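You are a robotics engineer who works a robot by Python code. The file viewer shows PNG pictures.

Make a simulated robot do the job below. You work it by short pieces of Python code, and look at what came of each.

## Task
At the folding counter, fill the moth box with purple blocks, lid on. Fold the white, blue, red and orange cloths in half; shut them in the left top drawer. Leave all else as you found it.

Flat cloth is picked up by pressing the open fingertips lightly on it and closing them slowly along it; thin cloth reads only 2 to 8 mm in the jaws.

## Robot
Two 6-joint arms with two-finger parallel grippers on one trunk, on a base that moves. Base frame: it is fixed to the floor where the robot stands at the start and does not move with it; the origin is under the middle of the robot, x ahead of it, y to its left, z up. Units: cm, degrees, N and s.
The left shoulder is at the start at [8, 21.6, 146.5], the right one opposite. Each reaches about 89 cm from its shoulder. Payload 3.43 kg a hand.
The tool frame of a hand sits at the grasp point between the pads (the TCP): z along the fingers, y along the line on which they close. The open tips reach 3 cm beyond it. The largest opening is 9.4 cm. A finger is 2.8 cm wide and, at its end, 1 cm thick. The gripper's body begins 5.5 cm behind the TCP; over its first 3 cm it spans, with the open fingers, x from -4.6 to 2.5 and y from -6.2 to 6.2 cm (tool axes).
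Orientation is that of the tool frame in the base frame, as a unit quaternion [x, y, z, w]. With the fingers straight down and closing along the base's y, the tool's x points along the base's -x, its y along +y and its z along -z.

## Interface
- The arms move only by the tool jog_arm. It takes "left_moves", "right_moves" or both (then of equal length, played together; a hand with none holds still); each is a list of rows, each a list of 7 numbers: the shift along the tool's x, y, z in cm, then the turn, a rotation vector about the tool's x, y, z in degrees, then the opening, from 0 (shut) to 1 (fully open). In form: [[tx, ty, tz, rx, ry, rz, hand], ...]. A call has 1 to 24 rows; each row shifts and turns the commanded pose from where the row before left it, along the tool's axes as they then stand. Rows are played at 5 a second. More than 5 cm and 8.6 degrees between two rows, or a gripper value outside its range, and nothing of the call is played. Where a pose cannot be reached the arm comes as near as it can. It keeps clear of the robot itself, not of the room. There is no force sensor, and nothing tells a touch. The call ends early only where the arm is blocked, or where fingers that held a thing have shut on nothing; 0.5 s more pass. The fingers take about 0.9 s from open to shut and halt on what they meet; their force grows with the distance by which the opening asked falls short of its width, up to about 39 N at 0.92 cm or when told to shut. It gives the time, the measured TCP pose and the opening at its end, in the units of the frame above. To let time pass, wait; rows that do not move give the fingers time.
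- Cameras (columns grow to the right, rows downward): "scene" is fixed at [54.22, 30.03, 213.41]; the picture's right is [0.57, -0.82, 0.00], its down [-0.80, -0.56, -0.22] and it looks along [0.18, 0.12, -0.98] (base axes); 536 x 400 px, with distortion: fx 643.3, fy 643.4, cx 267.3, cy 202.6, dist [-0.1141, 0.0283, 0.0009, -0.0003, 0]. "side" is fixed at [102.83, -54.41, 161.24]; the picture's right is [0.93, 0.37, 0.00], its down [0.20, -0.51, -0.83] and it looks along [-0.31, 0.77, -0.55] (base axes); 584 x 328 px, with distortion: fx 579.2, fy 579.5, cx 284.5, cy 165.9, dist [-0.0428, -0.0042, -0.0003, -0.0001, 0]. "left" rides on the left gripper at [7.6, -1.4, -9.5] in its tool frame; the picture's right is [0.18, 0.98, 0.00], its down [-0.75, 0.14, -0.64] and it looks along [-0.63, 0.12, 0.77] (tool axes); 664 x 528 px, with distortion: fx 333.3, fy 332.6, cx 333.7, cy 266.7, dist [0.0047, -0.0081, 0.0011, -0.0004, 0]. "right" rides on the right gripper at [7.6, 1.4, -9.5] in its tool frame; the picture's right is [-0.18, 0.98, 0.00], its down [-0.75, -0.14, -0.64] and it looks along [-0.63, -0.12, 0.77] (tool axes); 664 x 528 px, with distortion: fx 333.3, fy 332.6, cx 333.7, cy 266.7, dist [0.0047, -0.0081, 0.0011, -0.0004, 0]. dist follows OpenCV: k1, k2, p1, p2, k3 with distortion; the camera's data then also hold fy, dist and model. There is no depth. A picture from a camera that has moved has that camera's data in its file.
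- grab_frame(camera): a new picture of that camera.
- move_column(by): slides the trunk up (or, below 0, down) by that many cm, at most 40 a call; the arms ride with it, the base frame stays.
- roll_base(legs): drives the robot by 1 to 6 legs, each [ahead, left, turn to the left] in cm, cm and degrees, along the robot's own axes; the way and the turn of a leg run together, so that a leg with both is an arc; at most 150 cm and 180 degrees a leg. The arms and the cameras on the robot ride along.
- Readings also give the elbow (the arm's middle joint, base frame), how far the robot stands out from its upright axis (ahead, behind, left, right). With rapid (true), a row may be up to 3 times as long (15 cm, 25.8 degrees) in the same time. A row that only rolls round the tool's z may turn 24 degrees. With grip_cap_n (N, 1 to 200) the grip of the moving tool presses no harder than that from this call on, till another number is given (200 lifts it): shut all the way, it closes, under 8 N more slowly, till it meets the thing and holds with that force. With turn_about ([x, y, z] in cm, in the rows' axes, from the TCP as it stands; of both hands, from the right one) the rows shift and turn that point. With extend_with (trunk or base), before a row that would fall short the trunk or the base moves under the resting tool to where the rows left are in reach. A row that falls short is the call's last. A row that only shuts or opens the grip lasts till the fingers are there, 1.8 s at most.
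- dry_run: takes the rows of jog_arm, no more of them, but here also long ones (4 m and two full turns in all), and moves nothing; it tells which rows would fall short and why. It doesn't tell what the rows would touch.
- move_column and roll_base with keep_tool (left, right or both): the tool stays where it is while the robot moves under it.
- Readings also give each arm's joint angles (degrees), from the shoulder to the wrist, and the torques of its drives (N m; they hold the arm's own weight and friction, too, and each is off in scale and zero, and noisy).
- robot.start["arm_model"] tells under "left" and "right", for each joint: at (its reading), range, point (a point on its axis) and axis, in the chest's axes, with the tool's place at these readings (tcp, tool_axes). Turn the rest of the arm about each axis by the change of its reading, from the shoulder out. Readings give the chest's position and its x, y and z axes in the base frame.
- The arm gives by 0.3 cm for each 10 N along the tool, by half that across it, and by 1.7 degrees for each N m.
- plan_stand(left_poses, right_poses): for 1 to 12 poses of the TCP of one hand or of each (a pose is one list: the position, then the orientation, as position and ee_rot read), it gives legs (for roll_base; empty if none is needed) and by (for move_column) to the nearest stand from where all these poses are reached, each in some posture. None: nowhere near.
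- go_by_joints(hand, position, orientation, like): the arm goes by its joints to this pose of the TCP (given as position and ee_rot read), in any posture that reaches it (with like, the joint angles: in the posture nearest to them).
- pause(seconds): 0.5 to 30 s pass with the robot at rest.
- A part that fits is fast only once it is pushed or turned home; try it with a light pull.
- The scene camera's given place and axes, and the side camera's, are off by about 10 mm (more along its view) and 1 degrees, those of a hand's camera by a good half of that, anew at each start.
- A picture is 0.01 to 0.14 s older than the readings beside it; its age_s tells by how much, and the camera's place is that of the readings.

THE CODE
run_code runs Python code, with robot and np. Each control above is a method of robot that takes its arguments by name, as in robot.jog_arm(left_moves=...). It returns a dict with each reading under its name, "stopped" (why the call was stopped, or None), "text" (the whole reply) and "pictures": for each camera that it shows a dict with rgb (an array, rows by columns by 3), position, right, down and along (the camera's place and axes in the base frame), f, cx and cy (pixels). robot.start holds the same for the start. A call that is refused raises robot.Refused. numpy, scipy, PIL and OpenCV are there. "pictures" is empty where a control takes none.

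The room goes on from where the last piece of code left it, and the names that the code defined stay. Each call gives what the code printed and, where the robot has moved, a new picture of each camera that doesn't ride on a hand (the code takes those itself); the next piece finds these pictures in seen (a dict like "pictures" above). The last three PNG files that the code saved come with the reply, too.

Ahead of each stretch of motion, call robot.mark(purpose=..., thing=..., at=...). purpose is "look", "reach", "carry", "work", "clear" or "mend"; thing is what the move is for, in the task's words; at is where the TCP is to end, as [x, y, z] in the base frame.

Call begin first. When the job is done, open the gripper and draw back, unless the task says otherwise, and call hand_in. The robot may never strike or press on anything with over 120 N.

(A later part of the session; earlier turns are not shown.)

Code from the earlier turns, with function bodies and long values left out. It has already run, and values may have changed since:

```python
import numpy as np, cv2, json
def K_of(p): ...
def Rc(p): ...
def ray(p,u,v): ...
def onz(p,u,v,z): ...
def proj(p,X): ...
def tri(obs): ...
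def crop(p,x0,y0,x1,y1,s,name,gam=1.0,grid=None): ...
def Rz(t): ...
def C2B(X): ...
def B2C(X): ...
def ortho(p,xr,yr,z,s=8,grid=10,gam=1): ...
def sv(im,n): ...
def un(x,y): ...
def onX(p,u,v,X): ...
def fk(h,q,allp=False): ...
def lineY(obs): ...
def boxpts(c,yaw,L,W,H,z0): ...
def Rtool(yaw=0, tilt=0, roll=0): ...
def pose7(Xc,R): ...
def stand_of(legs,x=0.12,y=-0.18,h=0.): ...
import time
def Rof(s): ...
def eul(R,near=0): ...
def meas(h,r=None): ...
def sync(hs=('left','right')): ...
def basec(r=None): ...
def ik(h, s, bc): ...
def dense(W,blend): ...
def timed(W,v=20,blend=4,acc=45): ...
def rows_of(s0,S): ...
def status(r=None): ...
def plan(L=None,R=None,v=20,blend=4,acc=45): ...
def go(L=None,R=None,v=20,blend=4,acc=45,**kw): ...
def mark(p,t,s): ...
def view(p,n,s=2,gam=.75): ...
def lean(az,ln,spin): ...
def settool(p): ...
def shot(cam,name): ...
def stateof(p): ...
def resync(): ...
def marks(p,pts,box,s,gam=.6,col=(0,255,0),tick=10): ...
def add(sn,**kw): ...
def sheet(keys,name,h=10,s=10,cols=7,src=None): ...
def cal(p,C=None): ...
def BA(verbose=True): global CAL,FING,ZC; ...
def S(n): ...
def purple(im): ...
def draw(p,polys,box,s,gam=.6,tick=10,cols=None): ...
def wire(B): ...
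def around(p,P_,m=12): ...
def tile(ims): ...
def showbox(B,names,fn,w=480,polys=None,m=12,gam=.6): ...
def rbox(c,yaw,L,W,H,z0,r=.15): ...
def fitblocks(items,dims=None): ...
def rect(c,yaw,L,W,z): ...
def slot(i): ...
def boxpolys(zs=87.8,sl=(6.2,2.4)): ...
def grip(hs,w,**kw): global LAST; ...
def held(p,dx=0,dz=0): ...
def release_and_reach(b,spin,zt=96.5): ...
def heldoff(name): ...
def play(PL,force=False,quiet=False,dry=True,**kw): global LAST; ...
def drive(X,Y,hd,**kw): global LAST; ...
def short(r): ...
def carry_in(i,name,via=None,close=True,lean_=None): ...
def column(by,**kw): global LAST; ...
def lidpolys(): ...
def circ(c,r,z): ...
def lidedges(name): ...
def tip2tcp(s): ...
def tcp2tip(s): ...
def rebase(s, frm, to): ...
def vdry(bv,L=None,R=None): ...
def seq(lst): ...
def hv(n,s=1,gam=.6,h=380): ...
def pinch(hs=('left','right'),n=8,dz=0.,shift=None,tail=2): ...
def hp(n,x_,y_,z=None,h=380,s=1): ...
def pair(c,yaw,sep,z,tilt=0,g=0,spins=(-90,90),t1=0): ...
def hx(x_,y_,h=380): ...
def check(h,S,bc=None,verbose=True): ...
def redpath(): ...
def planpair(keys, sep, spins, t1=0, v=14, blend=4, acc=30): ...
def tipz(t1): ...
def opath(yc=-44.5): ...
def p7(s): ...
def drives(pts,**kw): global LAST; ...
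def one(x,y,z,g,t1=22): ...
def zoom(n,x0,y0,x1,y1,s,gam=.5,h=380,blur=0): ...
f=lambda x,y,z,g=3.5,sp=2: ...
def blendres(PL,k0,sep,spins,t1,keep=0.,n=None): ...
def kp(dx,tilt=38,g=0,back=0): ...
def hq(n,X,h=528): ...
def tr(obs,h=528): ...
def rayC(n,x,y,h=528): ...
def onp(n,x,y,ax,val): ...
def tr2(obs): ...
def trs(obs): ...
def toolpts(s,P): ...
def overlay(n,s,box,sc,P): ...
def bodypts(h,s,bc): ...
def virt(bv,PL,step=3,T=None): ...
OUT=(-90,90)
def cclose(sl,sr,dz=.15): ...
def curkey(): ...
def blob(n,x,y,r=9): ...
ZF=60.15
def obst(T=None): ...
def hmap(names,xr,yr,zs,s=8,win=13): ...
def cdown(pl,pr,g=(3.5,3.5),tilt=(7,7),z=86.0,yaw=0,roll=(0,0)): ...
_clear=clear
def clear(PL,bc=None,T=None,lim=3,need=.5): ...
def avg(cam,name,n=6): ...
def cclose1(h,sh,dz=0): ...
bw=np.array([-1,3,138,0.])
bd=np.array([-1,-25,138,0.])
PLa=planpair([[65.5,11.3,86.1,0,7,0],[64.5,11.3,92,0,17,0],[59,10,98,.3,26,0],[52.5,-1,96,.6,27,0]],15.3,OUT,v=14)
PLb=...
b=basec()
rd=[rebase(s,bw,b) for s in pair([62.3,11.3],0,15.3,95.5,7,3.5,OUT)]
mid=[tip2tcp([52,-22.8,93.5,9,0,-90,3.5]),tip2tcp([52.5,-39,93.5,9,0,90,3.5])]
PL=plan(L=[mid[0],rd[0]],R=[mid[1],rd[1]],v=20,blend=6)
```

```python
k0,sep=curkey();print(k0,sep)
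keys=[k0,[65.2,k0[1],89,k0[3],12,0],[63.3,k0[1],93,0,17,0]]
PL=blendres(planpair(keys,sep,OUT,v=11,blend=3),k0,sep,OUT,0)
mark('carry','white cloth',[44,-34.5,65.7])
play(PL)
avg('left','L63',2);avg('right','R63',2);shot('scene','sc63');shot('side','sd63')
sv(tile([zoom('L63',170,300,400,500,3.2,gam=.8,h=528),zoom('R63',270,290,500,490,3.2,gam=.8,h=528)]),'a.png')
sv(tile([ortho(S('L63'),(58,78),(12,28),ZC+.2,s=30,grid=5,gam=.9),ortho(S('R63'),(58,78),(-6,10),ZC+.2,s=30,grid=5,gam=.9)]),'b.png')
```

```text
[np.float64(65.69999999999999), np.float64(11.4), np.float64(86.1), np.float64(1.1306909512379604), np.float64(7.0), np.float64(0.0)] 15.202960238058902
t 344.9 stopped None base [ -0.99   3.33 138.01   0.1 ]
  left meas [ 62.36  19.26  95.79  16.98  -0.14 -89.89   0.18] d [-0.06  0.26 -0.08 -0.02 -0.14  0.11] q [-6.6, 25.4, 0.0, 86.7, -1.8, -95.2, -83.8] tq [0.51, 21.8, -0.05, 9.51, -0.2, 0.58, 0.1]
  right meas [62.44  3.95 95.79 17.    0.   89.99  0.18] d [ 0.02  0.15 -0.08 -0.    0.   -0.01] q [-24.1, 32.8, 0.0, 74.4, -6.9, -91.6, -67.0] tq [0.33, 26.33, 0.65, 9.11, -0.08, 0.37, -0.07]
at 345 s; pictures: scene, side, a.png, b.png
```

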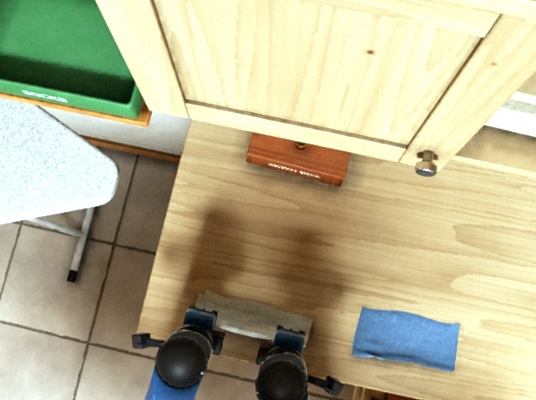

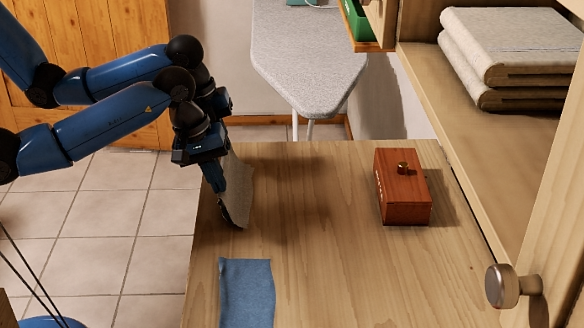

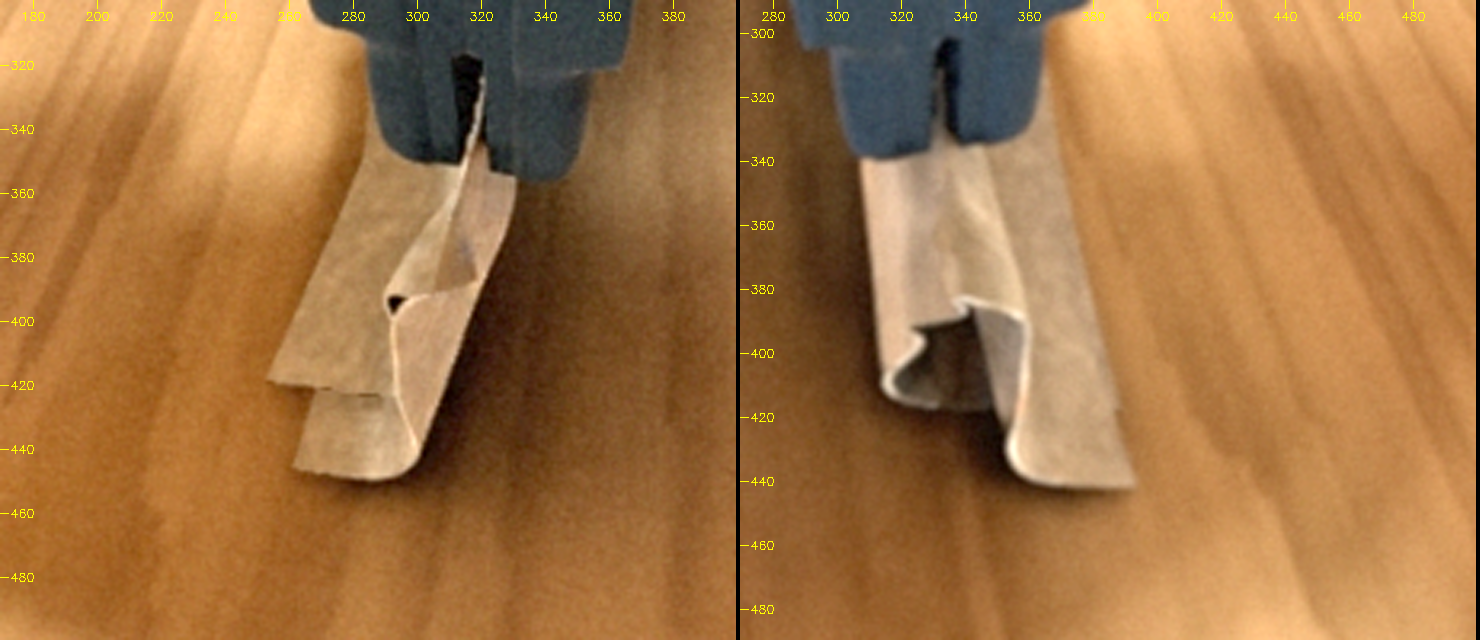

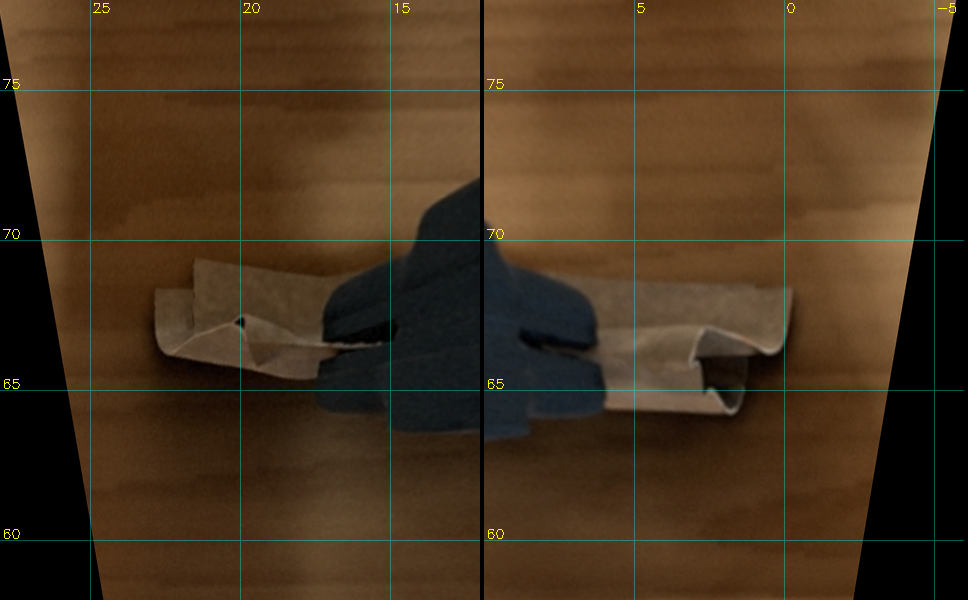

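```python
k0,sep=curkey()
keys=[k0,[60.5,11.2,98.5,.3,24,0],[54,7,98.5,.6,27,0],[52.5,-6.2,93,.6,28,0]]
PL=blendres(planpair(keys,sep,OUT,v=14,blend=4),k0,sep,OUT,0);clear(PL,need=2);play(PL)
drives([(-1,-25,0)]);time.sleep(.5)
avg('left','L64',2);avg('right','R64',2)
sv(tile([hv('L64',h=528),hv('R64',h=528)]),'a.png')
print(curkey())
```

```text
left {}
  right {}
t 348.0 stopped None base [ -1.01   3.32 138.01   0.1 ]
  left meas [ 50.96   1.62  95.64  27.8    0.12 -89.68   0.18] d [-0.06  0.24 -0.01 -0.2  -0.17 -0.21] q [-34.2, 12.4, 0.0, 103.2, -15.4, -92.0, -59.3] tq [0.47, 17.21, -0.08, 9.45, -0.34, 0.71, 0.08]
  right meas [ 51.19 -13.62  95.63  28.06   0.21  90.56   0.18] d [ 0.02  0.2  -0.02  0.06 -0.07  0.03] q [-7.4, 2.3, 0.0, 116.1, -3.3, -90.5, -84.0] tq [0.38, 13.63, 0.23, 9.92, 0.07, 0.56, -0.02]
t 350.1 stopped None base [ -0.98 -25.72 138.01   0.03]
  left meas [ 50.98 -27.35  95.65  27.76   0.34 -89.84   0.18] d [0. 0. 0. 0. 0. 0.] q [-34.2, 12.4, 0.0, 103.3, -15.4, -92.1, -59.3] tq [1.18, 16.58, 0.06, 9.26, -0.44, 0.74, 0.02]
  right meas [ 51.16 -42.59  95.6   28.09   0.36  90.52   0.18] d [0. 0. 0. 0. 0. 0.] q [-7.4, 2.2, 0.0, 116.2, -3.2, -90.5, -84.0] tq [-0.31, 13.69, 0.85, 10.11, -0.01, 0.52, 0.03]
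[55.0, 36.0, 35.0, 35.0] []
([np.float64(52.48059358895078), np.float64(-34.38458602698242), np.float64(93.05551379023785), np.float64(0.6160498353323414), np.float64(27.982947885302956), np.float64(0.0)], np.float64(15.083762730370452))
at 350 s; pictures: scene, side, a.png
```

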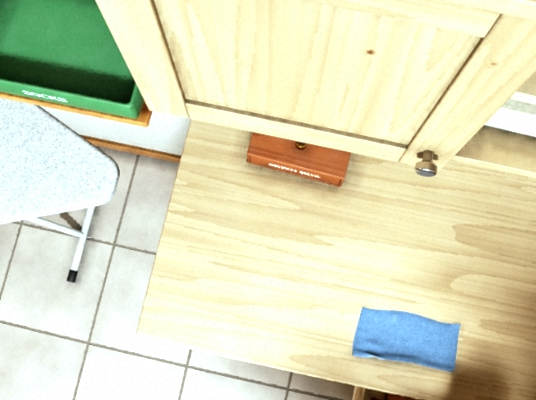

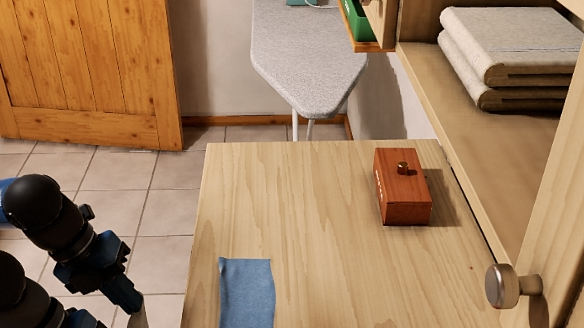

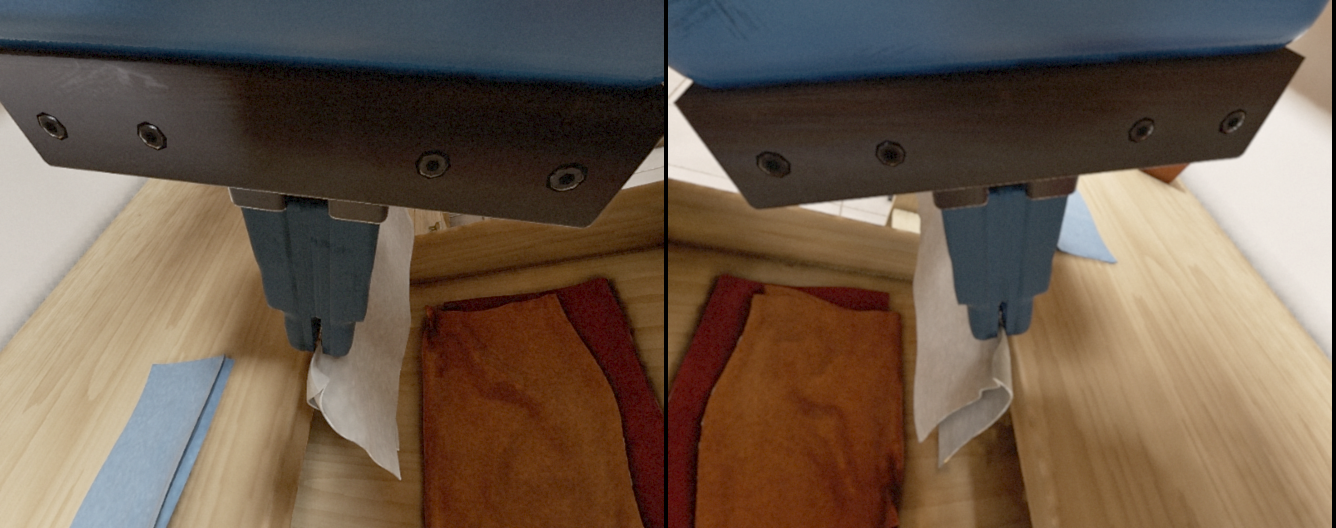

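```python
k0,sep=curkey()
keys=[k0,[55.0,-34.5,84,.6,30,0],[55.6,-34.5,73.2,.6,30,0],[46.3,-34.5,64.0,.6,27,0],[44.5,-34.5,62.9,.6,24,0]]
PL=blendres(planpair(keys,sep,OUT,v=[15,13,10,7],blend=[0,4,1.2,2,0]),k0,sep,OUT,0)
print(len(PL['left']));clear(PL,need=1.3)
mark('carry','white cloth',[43.3,-34.5,65.6])
play(PL)
avg('left','L65',2);avg('right','R65',2)
sv(tile([hv('L65',h=528,gam=.5),hv('R65',h=528,gam=.5)]),'a.png')
sv(tile([ortho(S('L65'),(34,62),(-38,-16),ZF+1.3,s=22,grid=5,gam=.5),ortho(S('R65'),(34,62),(-54,-32),ZF+1.3,s=22,grid=5,gam=.5)]),'b.png')
```

```text
18
  left {'counter': (1.7, 7), 'wallL': (1.5, 17), 'floor': (2.3, 17)}
  right {'counter': (1.8, 8), 'panel': (2.5, 17), 'wallR': (1.7, 17), 'floor': (2.3, 17)}
t 354.8 stopped None base [ -0.98 -25.32 138.01   0.02]
  left meas [ 43.19 -27.06  65.62  24.02   0.29 -89.56   0.18] d [-0.02 -0.09 -0.02  0.02  0.05 -0.1 ] q [-40.1, 10.9, 0.0, 49.8, -22.4, -44.3, -35.4] tq [0.76, 14.23, 0.09, 8.03, -0.43, 0.49, 0.08]
  right meas [ 43.34 -42.34  65.62  24.11   0.36  90.43   0.18] d [-0.02 -0.28 -0.02  0.11  0.11 -0.12] q [-8.9, -3.7, 0.0, 67.6, -5.1, -40.2, -78.3] tq [0.58, 9.8, 0.71, 7.79, -0.02, 0.43, 0.01]
at 355 s; pictures: scene, side, a.png, b.png
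```

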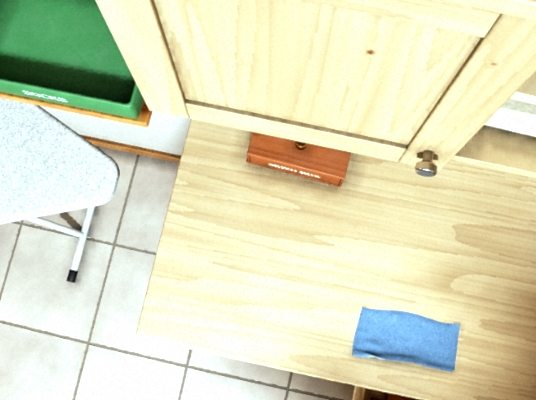

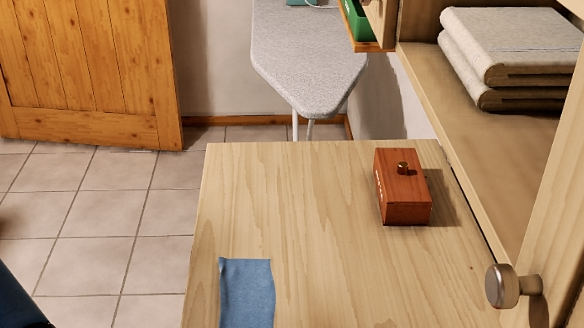

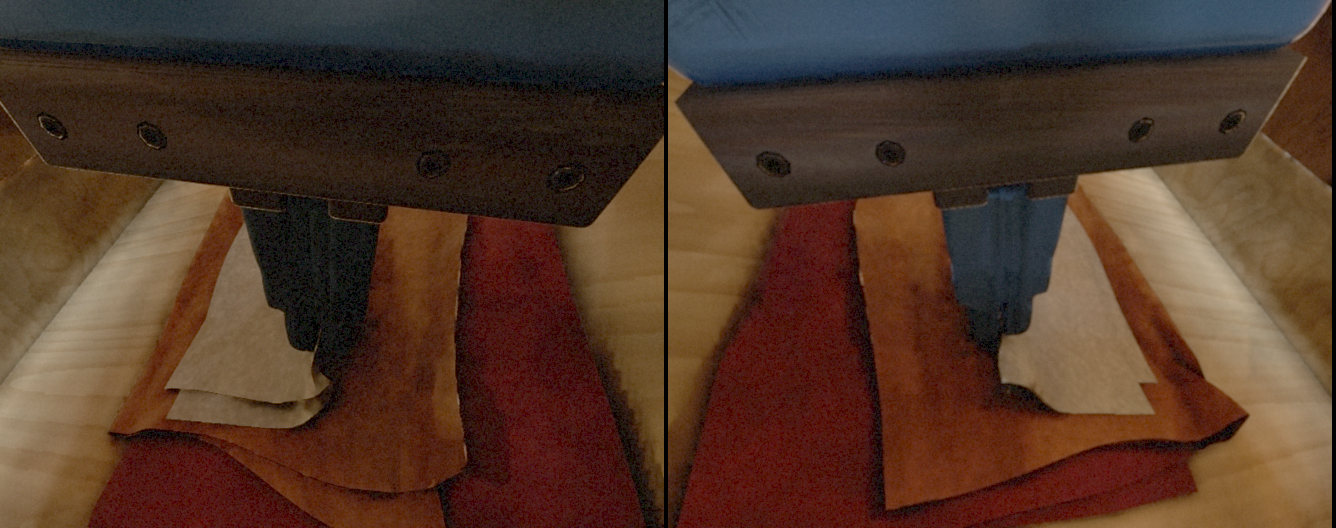

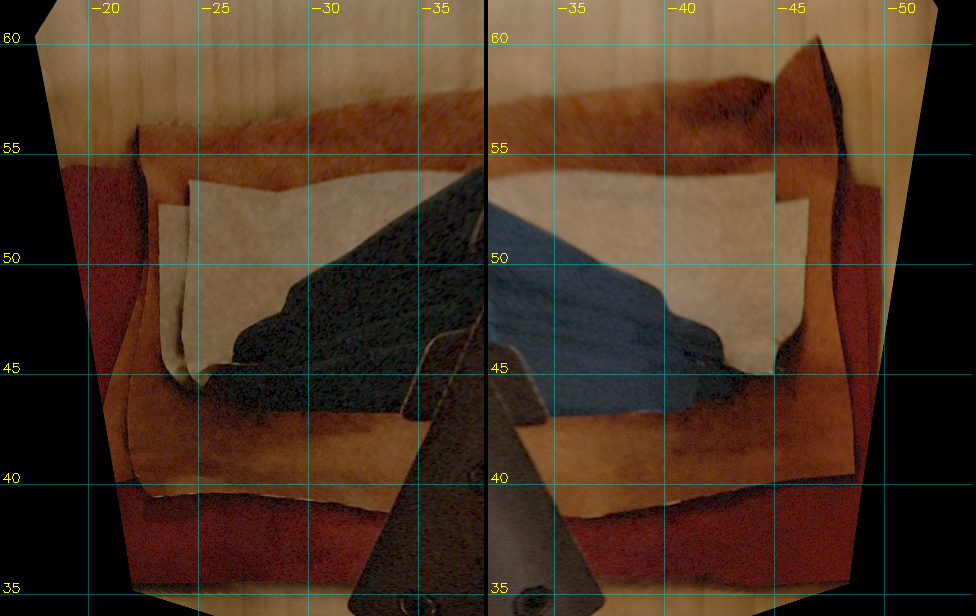

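```python
mark('clear','white cloth',[44,-34,72])
grip(('left','right'),2.0)
k0,sep=curkey()
W=[pair([43.8,-34.5],.6,sep,66,21,2.4,OUT),pair([46,-30],.4,14.5,80,14,3.4,OUT),pair([54,-22],0,13.5,94,9,3.5,OUT),pair([62.3,-19.1],0,13.4,95.5,7,3.5,OUT)]
PL=plan(L=[w[0] for w in W],R=[w[1] for w in W],v=[11,21,21,18],blend=5);print(len(PL['left']));clear(PL,need=1.3)
mark('reach','blue cloth',[64.5,-19.1,89])
play(PL)
avg('left','L66',3);avg('right','R66',3)
sv(tile([hv('L66',h=528),hv('R66',h=528)]),'a.png')
sv(tile([ortho(S('L66'),(58,78),(-23,-4),ZC+.3,s=30,grid=5,gam=.7),ortho(S('R66'),(58,78),(-35,-16),ZC+.3,s=30,grid=5,gam=.7)]),'b.png')
sv(tile([zoom('L66',240,330,350,470,5.5,gam=.7,h=528),zoom('R66',310,320,420,460,5.5,gam=.7,h=528),zoom('L64',130,340,250,500,4.5,gam=1.2,h=528)]),'c.png')
```

```text
grip [1.98, 1.98] t 355.6 None
14
  left {'wallL': (2.5, 0), 'floor': (2.8, 0)}
  right {'wallR': (2.6, 0), 'floor': (2.8, 0)}
t 358.9 stopped None base [ -1.03 -25.31 138.01   0.02]
  left meas [ 61.93 -12.59  98.5    6.99   0.25 -90.15   3.38] d [-0.01 -0.19  0.02 -0.01  0.25 -0.15] q [-9.7, 32.6, 0.0, 81.1, -1.4, -106.8, -80.9] tq [0.25, 23.7, -0.05, 8.97, -0.21, 0.31, 0.13]
  right meas [ 61.88 -26.18  98.47   7.12   0.06  89.95   3.38] d [-0.05 -0.38 -0.01  0.12  0.06 -0.05] q [-21.5, 37.8, 0.0, 71.8, -2.7, -103.0, -69.1] tq [-0.18, 27.26, 0.72, 9.72, -0.02, 0.08, -0.01]
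at 359 s; pictures: scene, side, a.png, b.png, c.png
```

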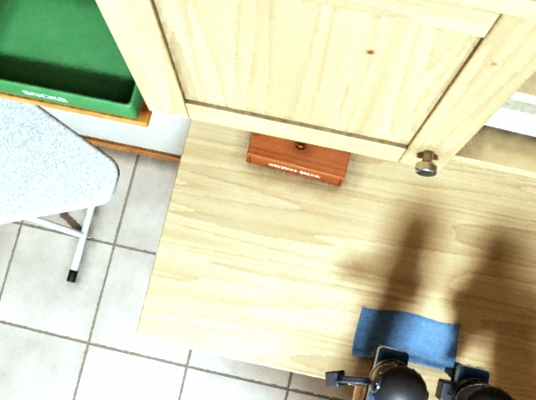

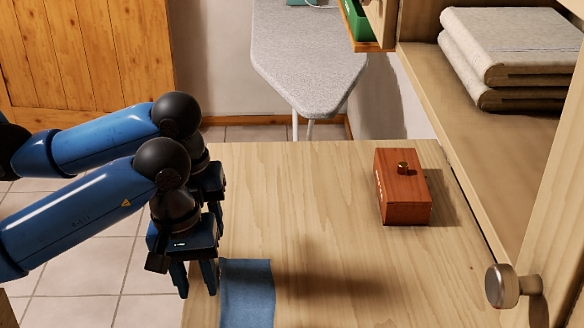

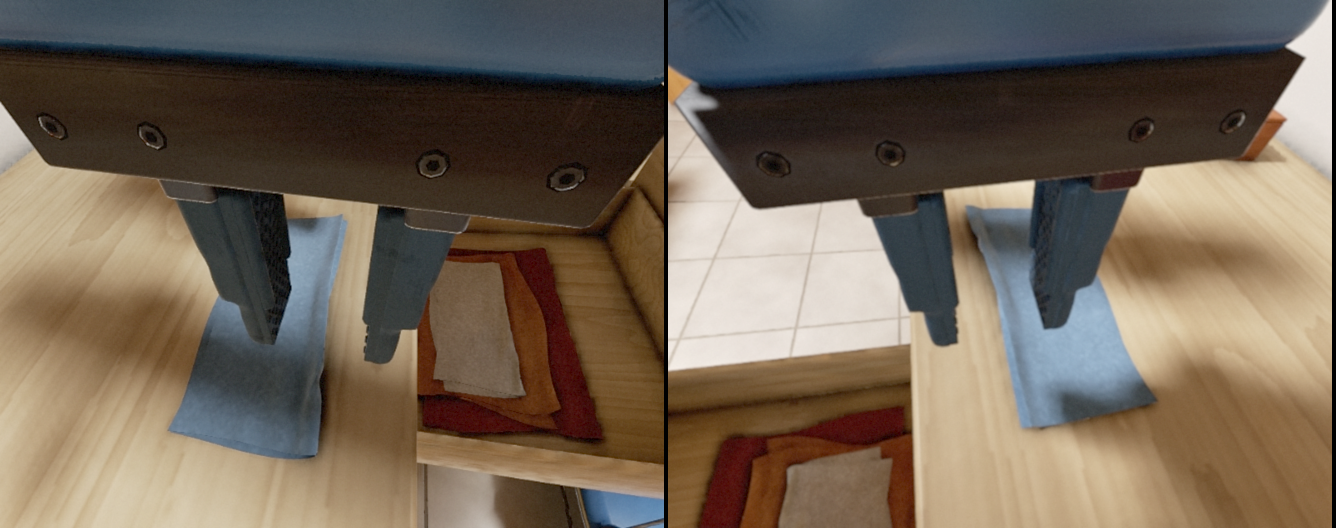

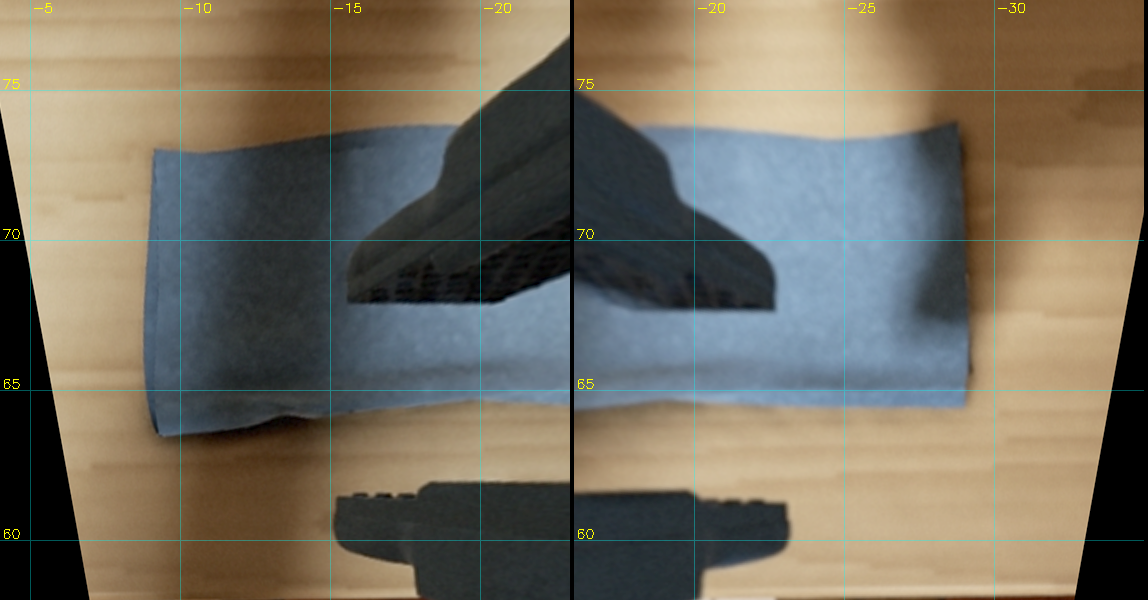

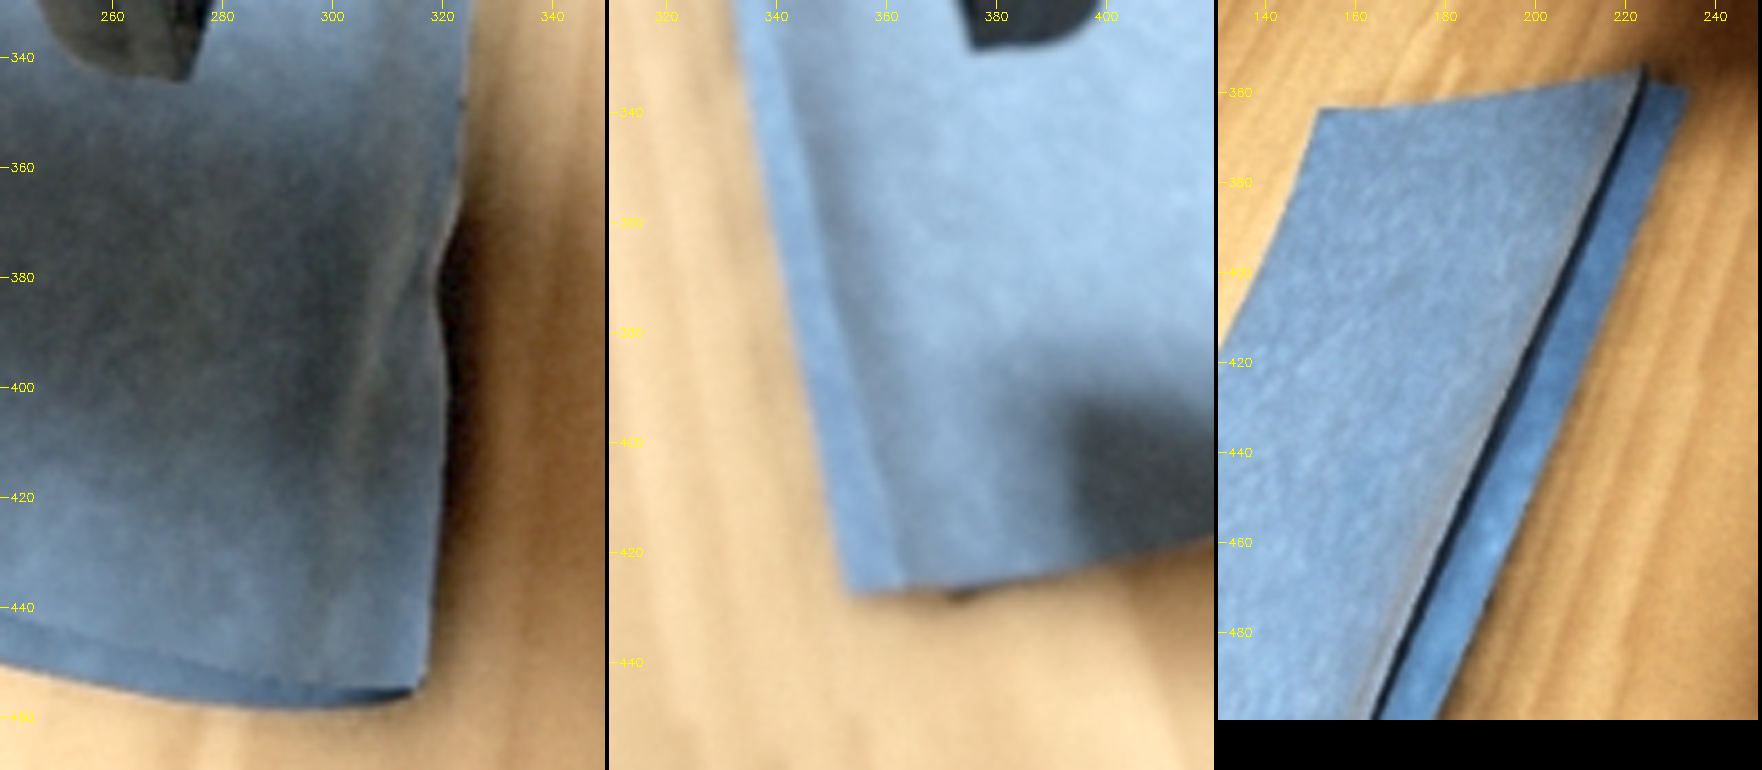

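```python
mark('reach','blue cloth',[64.8,-19.1,89])
def cdown2(T_):
    up=np.array([0,0,2.6,0,0,0,0])
    go(L=[T_[0]+up,T_[0]],R=[T_[1]+up,T_[1]],v=[14,5],blend=1.5,acc=35)
cdown2([tip2tcp([64.6,-12.2,86.0,6,0,-88,3.4]),tip2tcp([65.55,-25.5,85.9,4.3,0,90,3.6])])
shot('left','L67');shot('right','R67')
mark('work','blue cloth',[65.7,-19.1,89])
cclose((1.1,0),(.8,0),dz=.1)
shot('left','L68');shot('right','R68')
sv(tile([hv('L67',h=400),hv('R67',h=400)]),'a.png')
sv(tile([hv('L68',h=400),hv('R68',h=400)]),'b.png')
sv(tile([zoom('L68',240,160,380,310,5,gam=.7,h=400),zoom('R68',270,140,410,290,5,gam=.7,h=400)]),'c.png')
```

```text
t 360.9 stopped None base [ -1.17 -25.32 138.03   0.02]
  left meas [ 64.28 -12.33  89.22   5.88   0.16 -88.24   3.35] d [-0.01 -0.13  0.24 -0.12  0.16 -0.24] q [-8.9, 35.4, 0.0, 59.2, -1.1, -88.9, -79.3] tq [0.52, 23.18, 0.04, 7.38, 0.05, -0.22, 0.07]
  right meas [ 65.3  -25.84  89.19   4.16   0.16  89.92   3.67] d [-0.03 -0.34  0.3  -0.14  0.16 -0.08] q [-20.2, 48.2, 0.0, 35.7, -1.3, -79.9, -69.4] tq [-0.37, 26.61, -0.02, 6.26, -0.08, 0.29, 0.07]
t 362.9 stopped None base [ -1.05 -25.3  138.01   0.02]
  left meas [ 65.37 -12.35  89.14   5.95   0.06 -88.23   0.18] d [-0.01 -0.15  0.06 -0.05  0.06 -0.23] q [-8.7, 37.6, 0.0, 55.3, -1.0, -87.1, -79.5] tq [0.85, 25.28, -0.02, 9.01, -0.22, 0.04, 0.1]
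  right meas [ 66.16 -25.82  89.1    4.32   0.12  89.76   0.22] d [ 0.03 -0.32  0.11  0.02  0.12 -0.24] q [-20.0, 51.4, 0.0, 29.2, -1.4, -76.7, -69.5] tq [0.3, 27.65, 0.18, 8.02, -0.1, 0.06, -0.05]
at 363 s; pictures: scene, side, a.png, b.png, c.png
```

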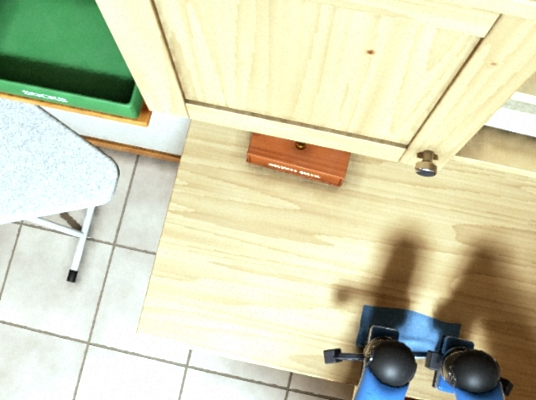

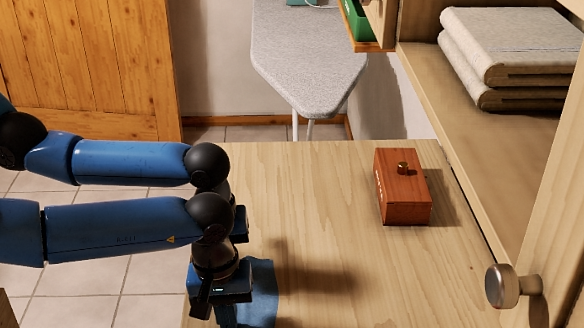

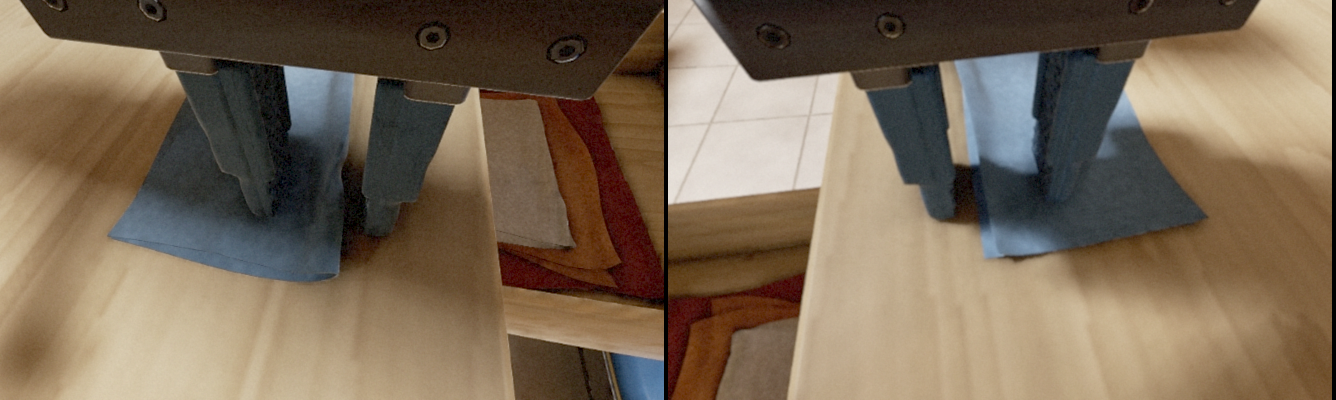

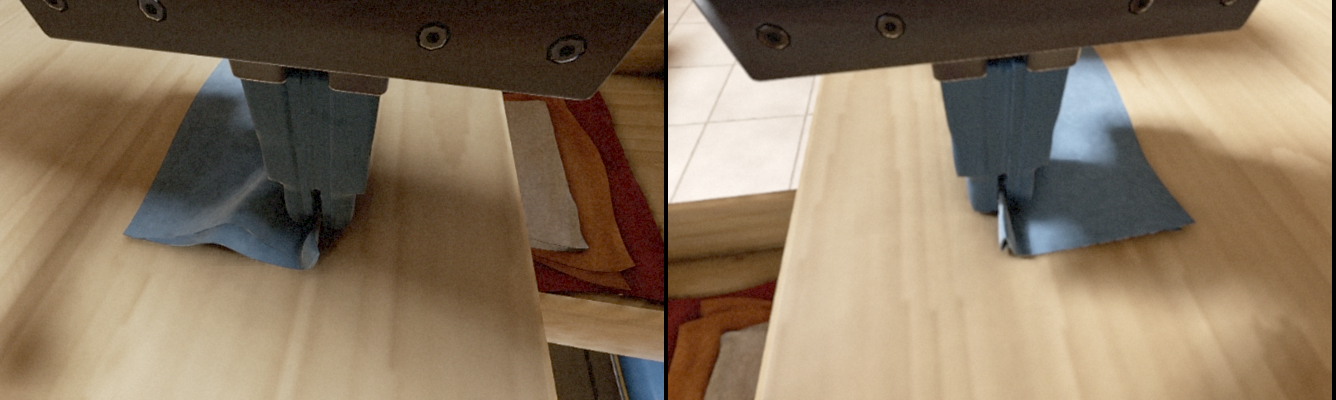

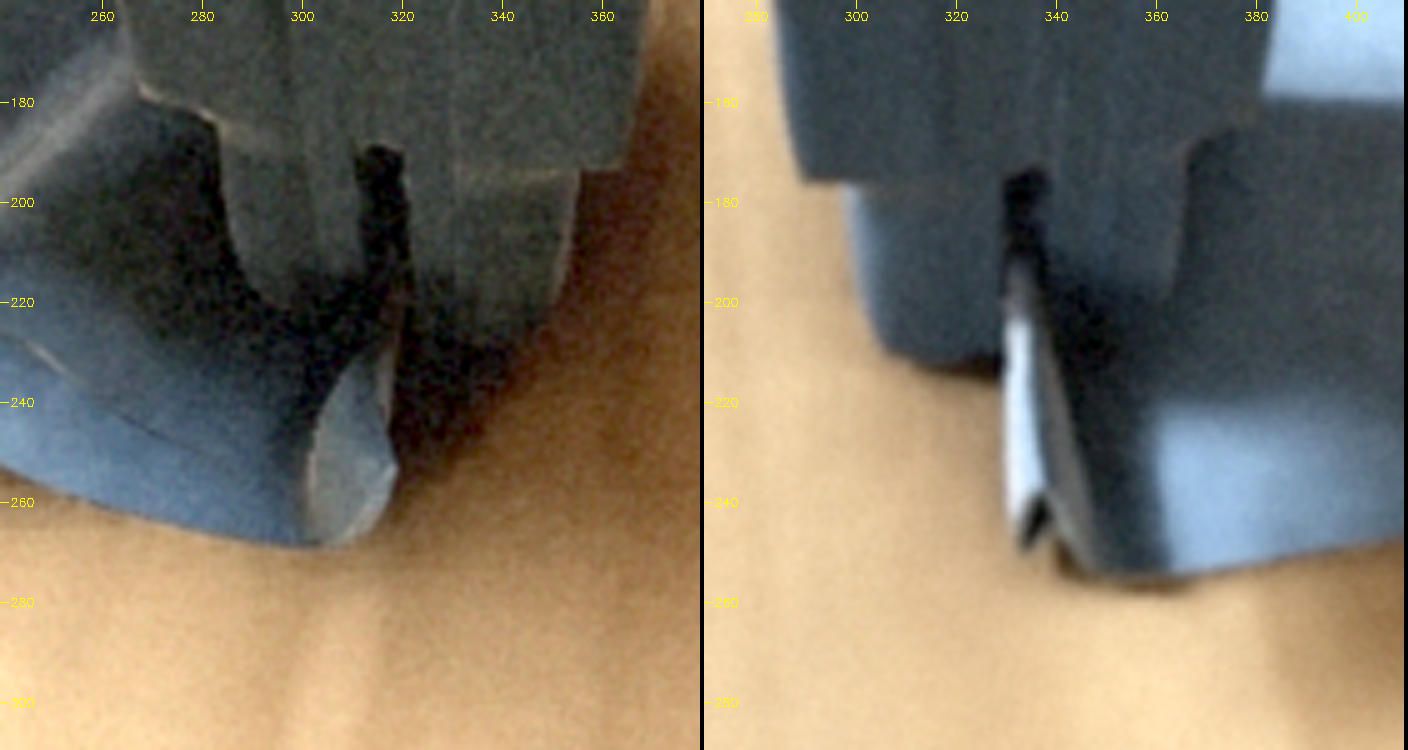

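```python
k0,sep=curkey();print(k0,sep)
keys=[k0,[65.0,k0[1],89.5,k0[3],13,0],[60.5,k0[1]-.5,96.5,1.5,24,0],[54,-25,96,.6,28,0],[53.2,-34.4,86,.6,30,0]]
PL=blendres(planpair(keys,sep,OUT,v=[11,14,15,15],blend=4),k0,sep,OUT,0);print(len(PL['left']));clear({h:PL[h][3:] for h in PL},need=2)
mark('carry','blue cloth',[44.5,-34.4,66])
play(PL);time.sleep(.4)
avg('left','L69',2);avg('right','R69',2)
sv(tile([hv('L69',h=528),hv('R69',h=528)]),'a.png')
sv(tile([ortho(S('L69'),(32,60),(-52,-16),ZF+1.3,s=20,grid=5,gam=.5),ortho(S('R69'),(32,60),(-52,-16),ZF+1.3,s=20,grid=5,gam=.5)]),'b.png')
```

```text
[np.float64(66.02499999999999), np.float64(-18.85), np.float64(86.05), np.float64(2.797943472496446), np.float64(5.15), np.float64(0.0)] 13.315873985585776
15
  left {}
  right {}
t 366.4 stopped None base [ -0.99 -25.29 138.01   0.02]
  left meas [ 51.61 -27.87  88.59  29.9    0.35 -89.81   0.18] d [-0.02 -0.12 -0.01 -0.1   0.05 -0.33] q [-35.2, 10.6, 0.0, 92.0, -17.4, -78.2, -54.5] tq [0.97, 15.62, -0.31, 9.72, -0.63, 0.5, 0.02]
  right meas [ 51.79 -41.44  88.54  29.65   0.53  90.37   0.22] d [ 0.02 -0.36 -0.06 -0.35  0.23 -0.15] q [-8.6, -0.5, 0.0, 105.5, -3.8, -75.5, -82.0] tq [0.46, 13.06, 0.02, 9.24, -0.05, 0.49, -0.06]
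at 367 s; pictures: scene, side, a.png, b.png
```

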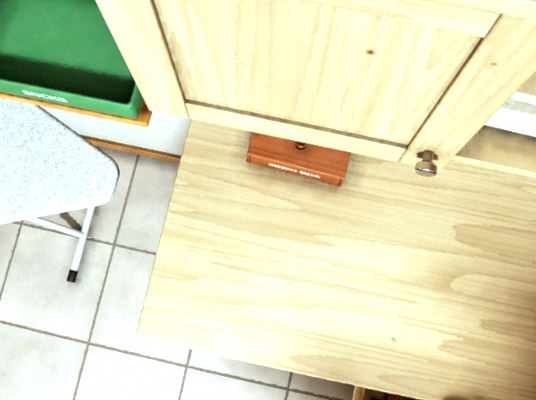

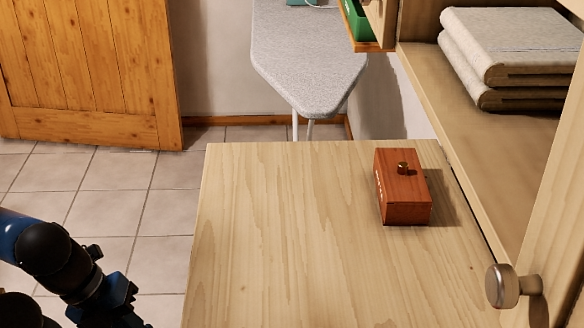

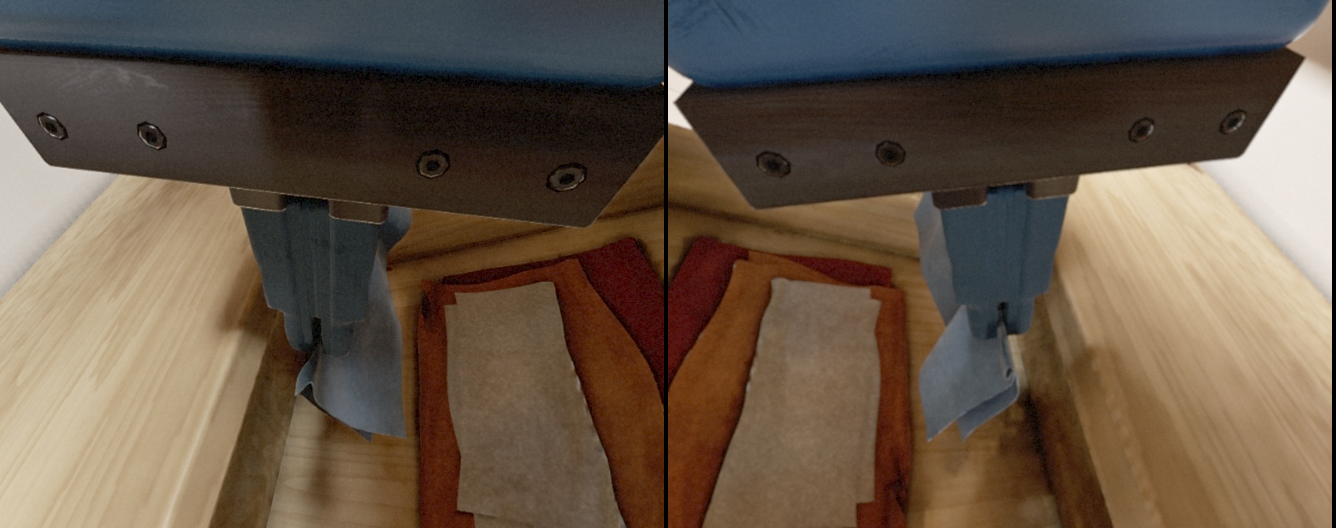

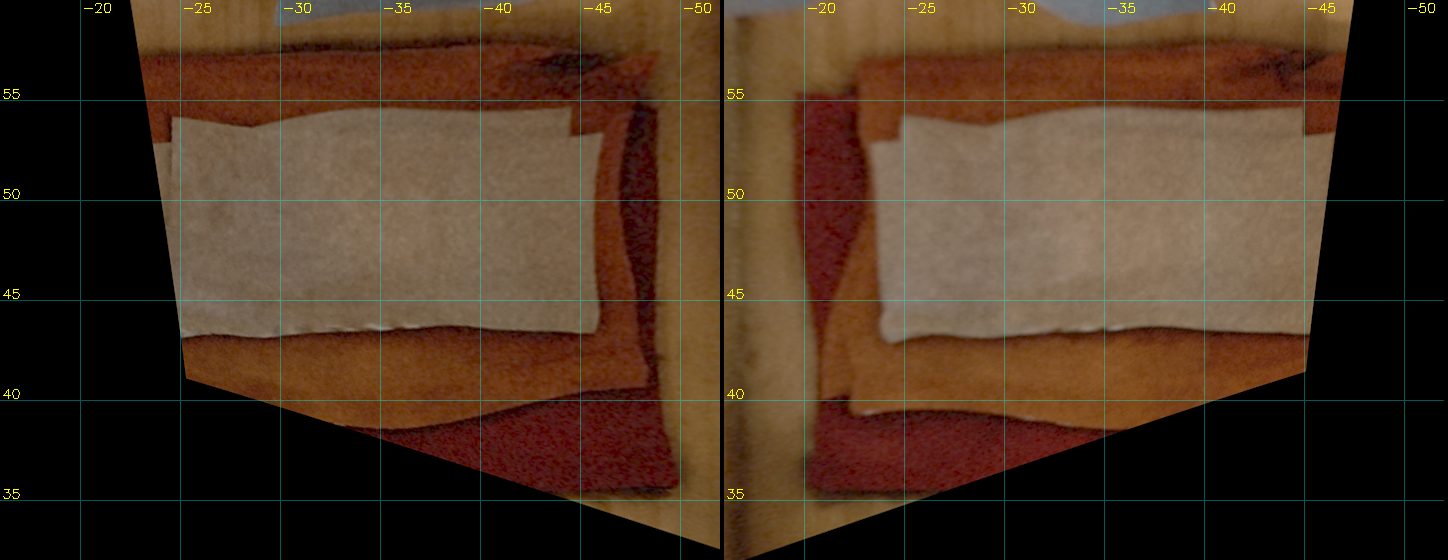

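```python
for z in (77,78,79): print(z,'L bottom',onp('L69',405,437,2,z),'top',onp('L69',371,443,2,z),'R bottom',onp('R69',259,443,2,z),'top',onp('R69',295,441,2,z))
sv(tile([zoom('L69',280,190,430,460,3.4,gam=.6,h=528),zoom('R69',230,185,380,455,3.4,gam=.6,h=528)]),'a.png')
k0,sep=curkey()
keys=[k0,[55.3,-34.4,79,.6,36,0],[56.3,-34.4,71.3,.6,38,0],[50.5,-34.4,67.2,.6,34,0],[47.3,-34.4,64.3,.6,30,0],[45.8,-34.4,63.3,.6,27,0]]
PL=blendres(planpair(keys,sep,OUT,v=[14,12,10,9,6],blend=[0,3,1,2,1.5,0]),k0,sep,OUT,0)
print(len(PL['left']));_clear(PL);check('left',PL['left']);check('right',PL['right'])
```

```text
77 L bottom [ 52.89 -26.02  77.  ] top [ 54.85 -25.59  77.  ] R bottom [ 53.44 -44.41  77.  ] top [ 55.6  -44.42  77.  ]
78 L bottom [ 52.52 -25.78  78.  ] top [ 54.37 -25.37  78.  ] R bottom [ 53.05 -44.65  78.  ] top [ 55.1  -44.65  78.  ]
79 L bottom [ 52.14 -25.54  79.  ] top [ 53.89 -25.15  79.  ] R bottom [ 52.67 -44.88  79.  ] top [ 54.6  -44.88  79.  ]
15
  left {'counter': (2.5, 6), 'wallL': (1.8, 14), 'floor': (2.7, 14)}
  right {'counter': (2.5, 6), 'panel': (2.6, 14), 'wallR': (2.4, 14), 'floor': (2.7, 14)}
left n 15 min [-41.  10.   0.  47. -32. -77. -54.  53. 103.] max [-35.  16.   0.  91. -18. -41. -30.  65. 104.] ok []
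right n 15 min [-11.  -3.   0.  66.  -9. -74. -81.  48. 102.] max [ -9.   3.   0. 104.  -5. -35. -73.  61. 102.] ok []
at 367 s; pictures: a.png
```

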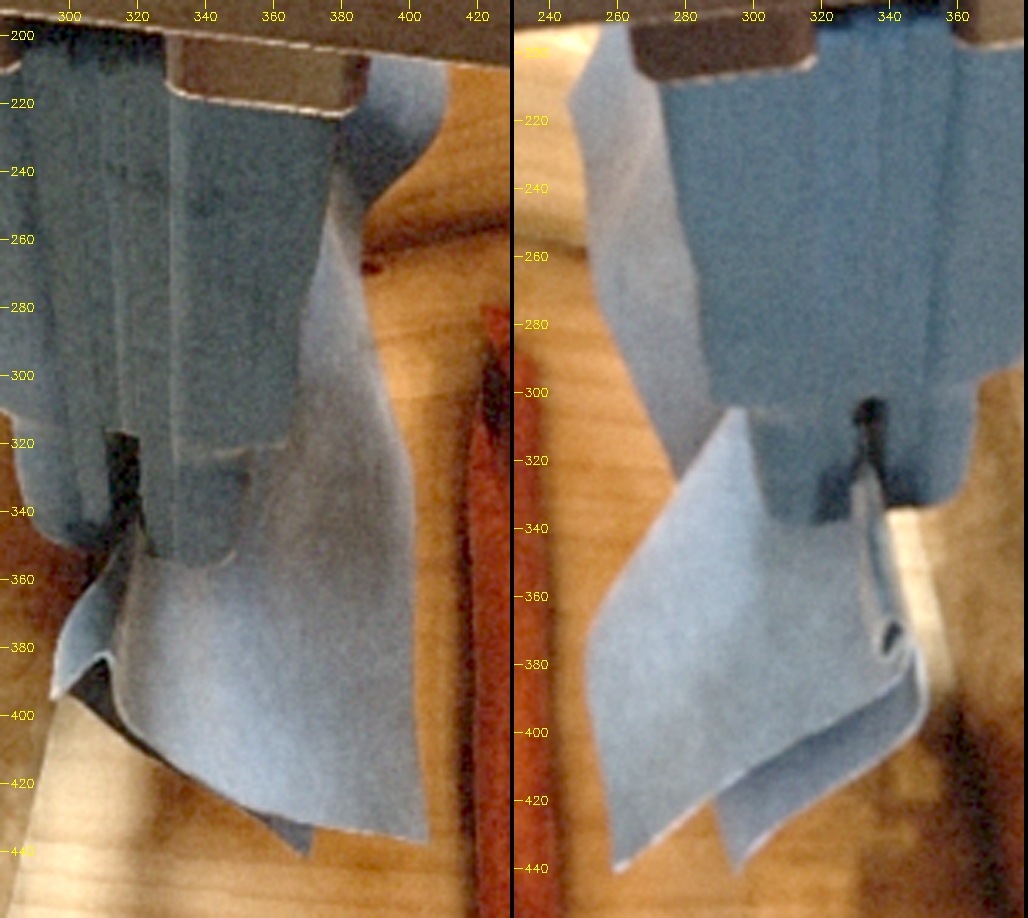

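```python
keys=[k0,[53.6,-34.5,78,.6,36,0],[53.7,-34.5,71.2,.6,37,0],[48,-34.5,67.1,.6,31,0],[44.8,-34.5,64.3,.6,25,0],[43.4,-34.5,63.3,.6,22,0]]
PL=blendres(planpair(keys,sep,OUT,v=[14,12,10,9,6],blend=[0,3,1,2,1.5,0]),k0,sep,OUT,0)
print(len(PL['left']));clear(PL,need=1.5)
mark('carry','blue cloth',[42.3,-34.5,66.1])
play(PL)
avg('left','L70',2);avg('right','R70',2)
sv(tile([hv('L70',h=528,gam=.5),hv('R70',h=528,gam=.5)]),'a.png')
sv(tile([ortho(S('L70'),(34,62),(-38,-16),ZF+1.7,s=22,grid=5,gam=.5),ortho(S('R70'),(34,62),(-54,-32),ZF+1.7,s=22,grid=5,gam=.5)]),'b.png')
```

```text
15
  left {'wallL': (2.4, 14), 'floor': (2.8, 14)}
  right {'panel': (2.8, 14), 'wallR': (2.8, 14), 'floor': (2.8, 14)}
t 370.4 stopped None base [ -1.02 -25.31 138.01   0.02]
  left meas [ 42.14 -27.95  66.08  22.2    0.09 -89.41   0.18] d [-0.06 -0.1  -0.    0.2  -0.14  0.03] q [-41.5, 10.4, 0.0, 52.1, -20.0, -47.4, -36.2] tq [1.1, 13.84, -0.07, 7.51, -0.37, 0.13, 0.03]
  right meas [ 42.31 -41.48  66.06  22.01   0.37  90.53   0.22] d [-0.04 -0.31 -0.02  0.01  0.14 -0.02] q [-10.8, -4.6, 0.0, 70.2, -5.3, -44.0, -76.6] tq [-0.67, 9.16, -0.04, 6.72, -0.19, 0.46, 0.09]
at 370 s; pictures: scene, side, a.png, b.png
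```

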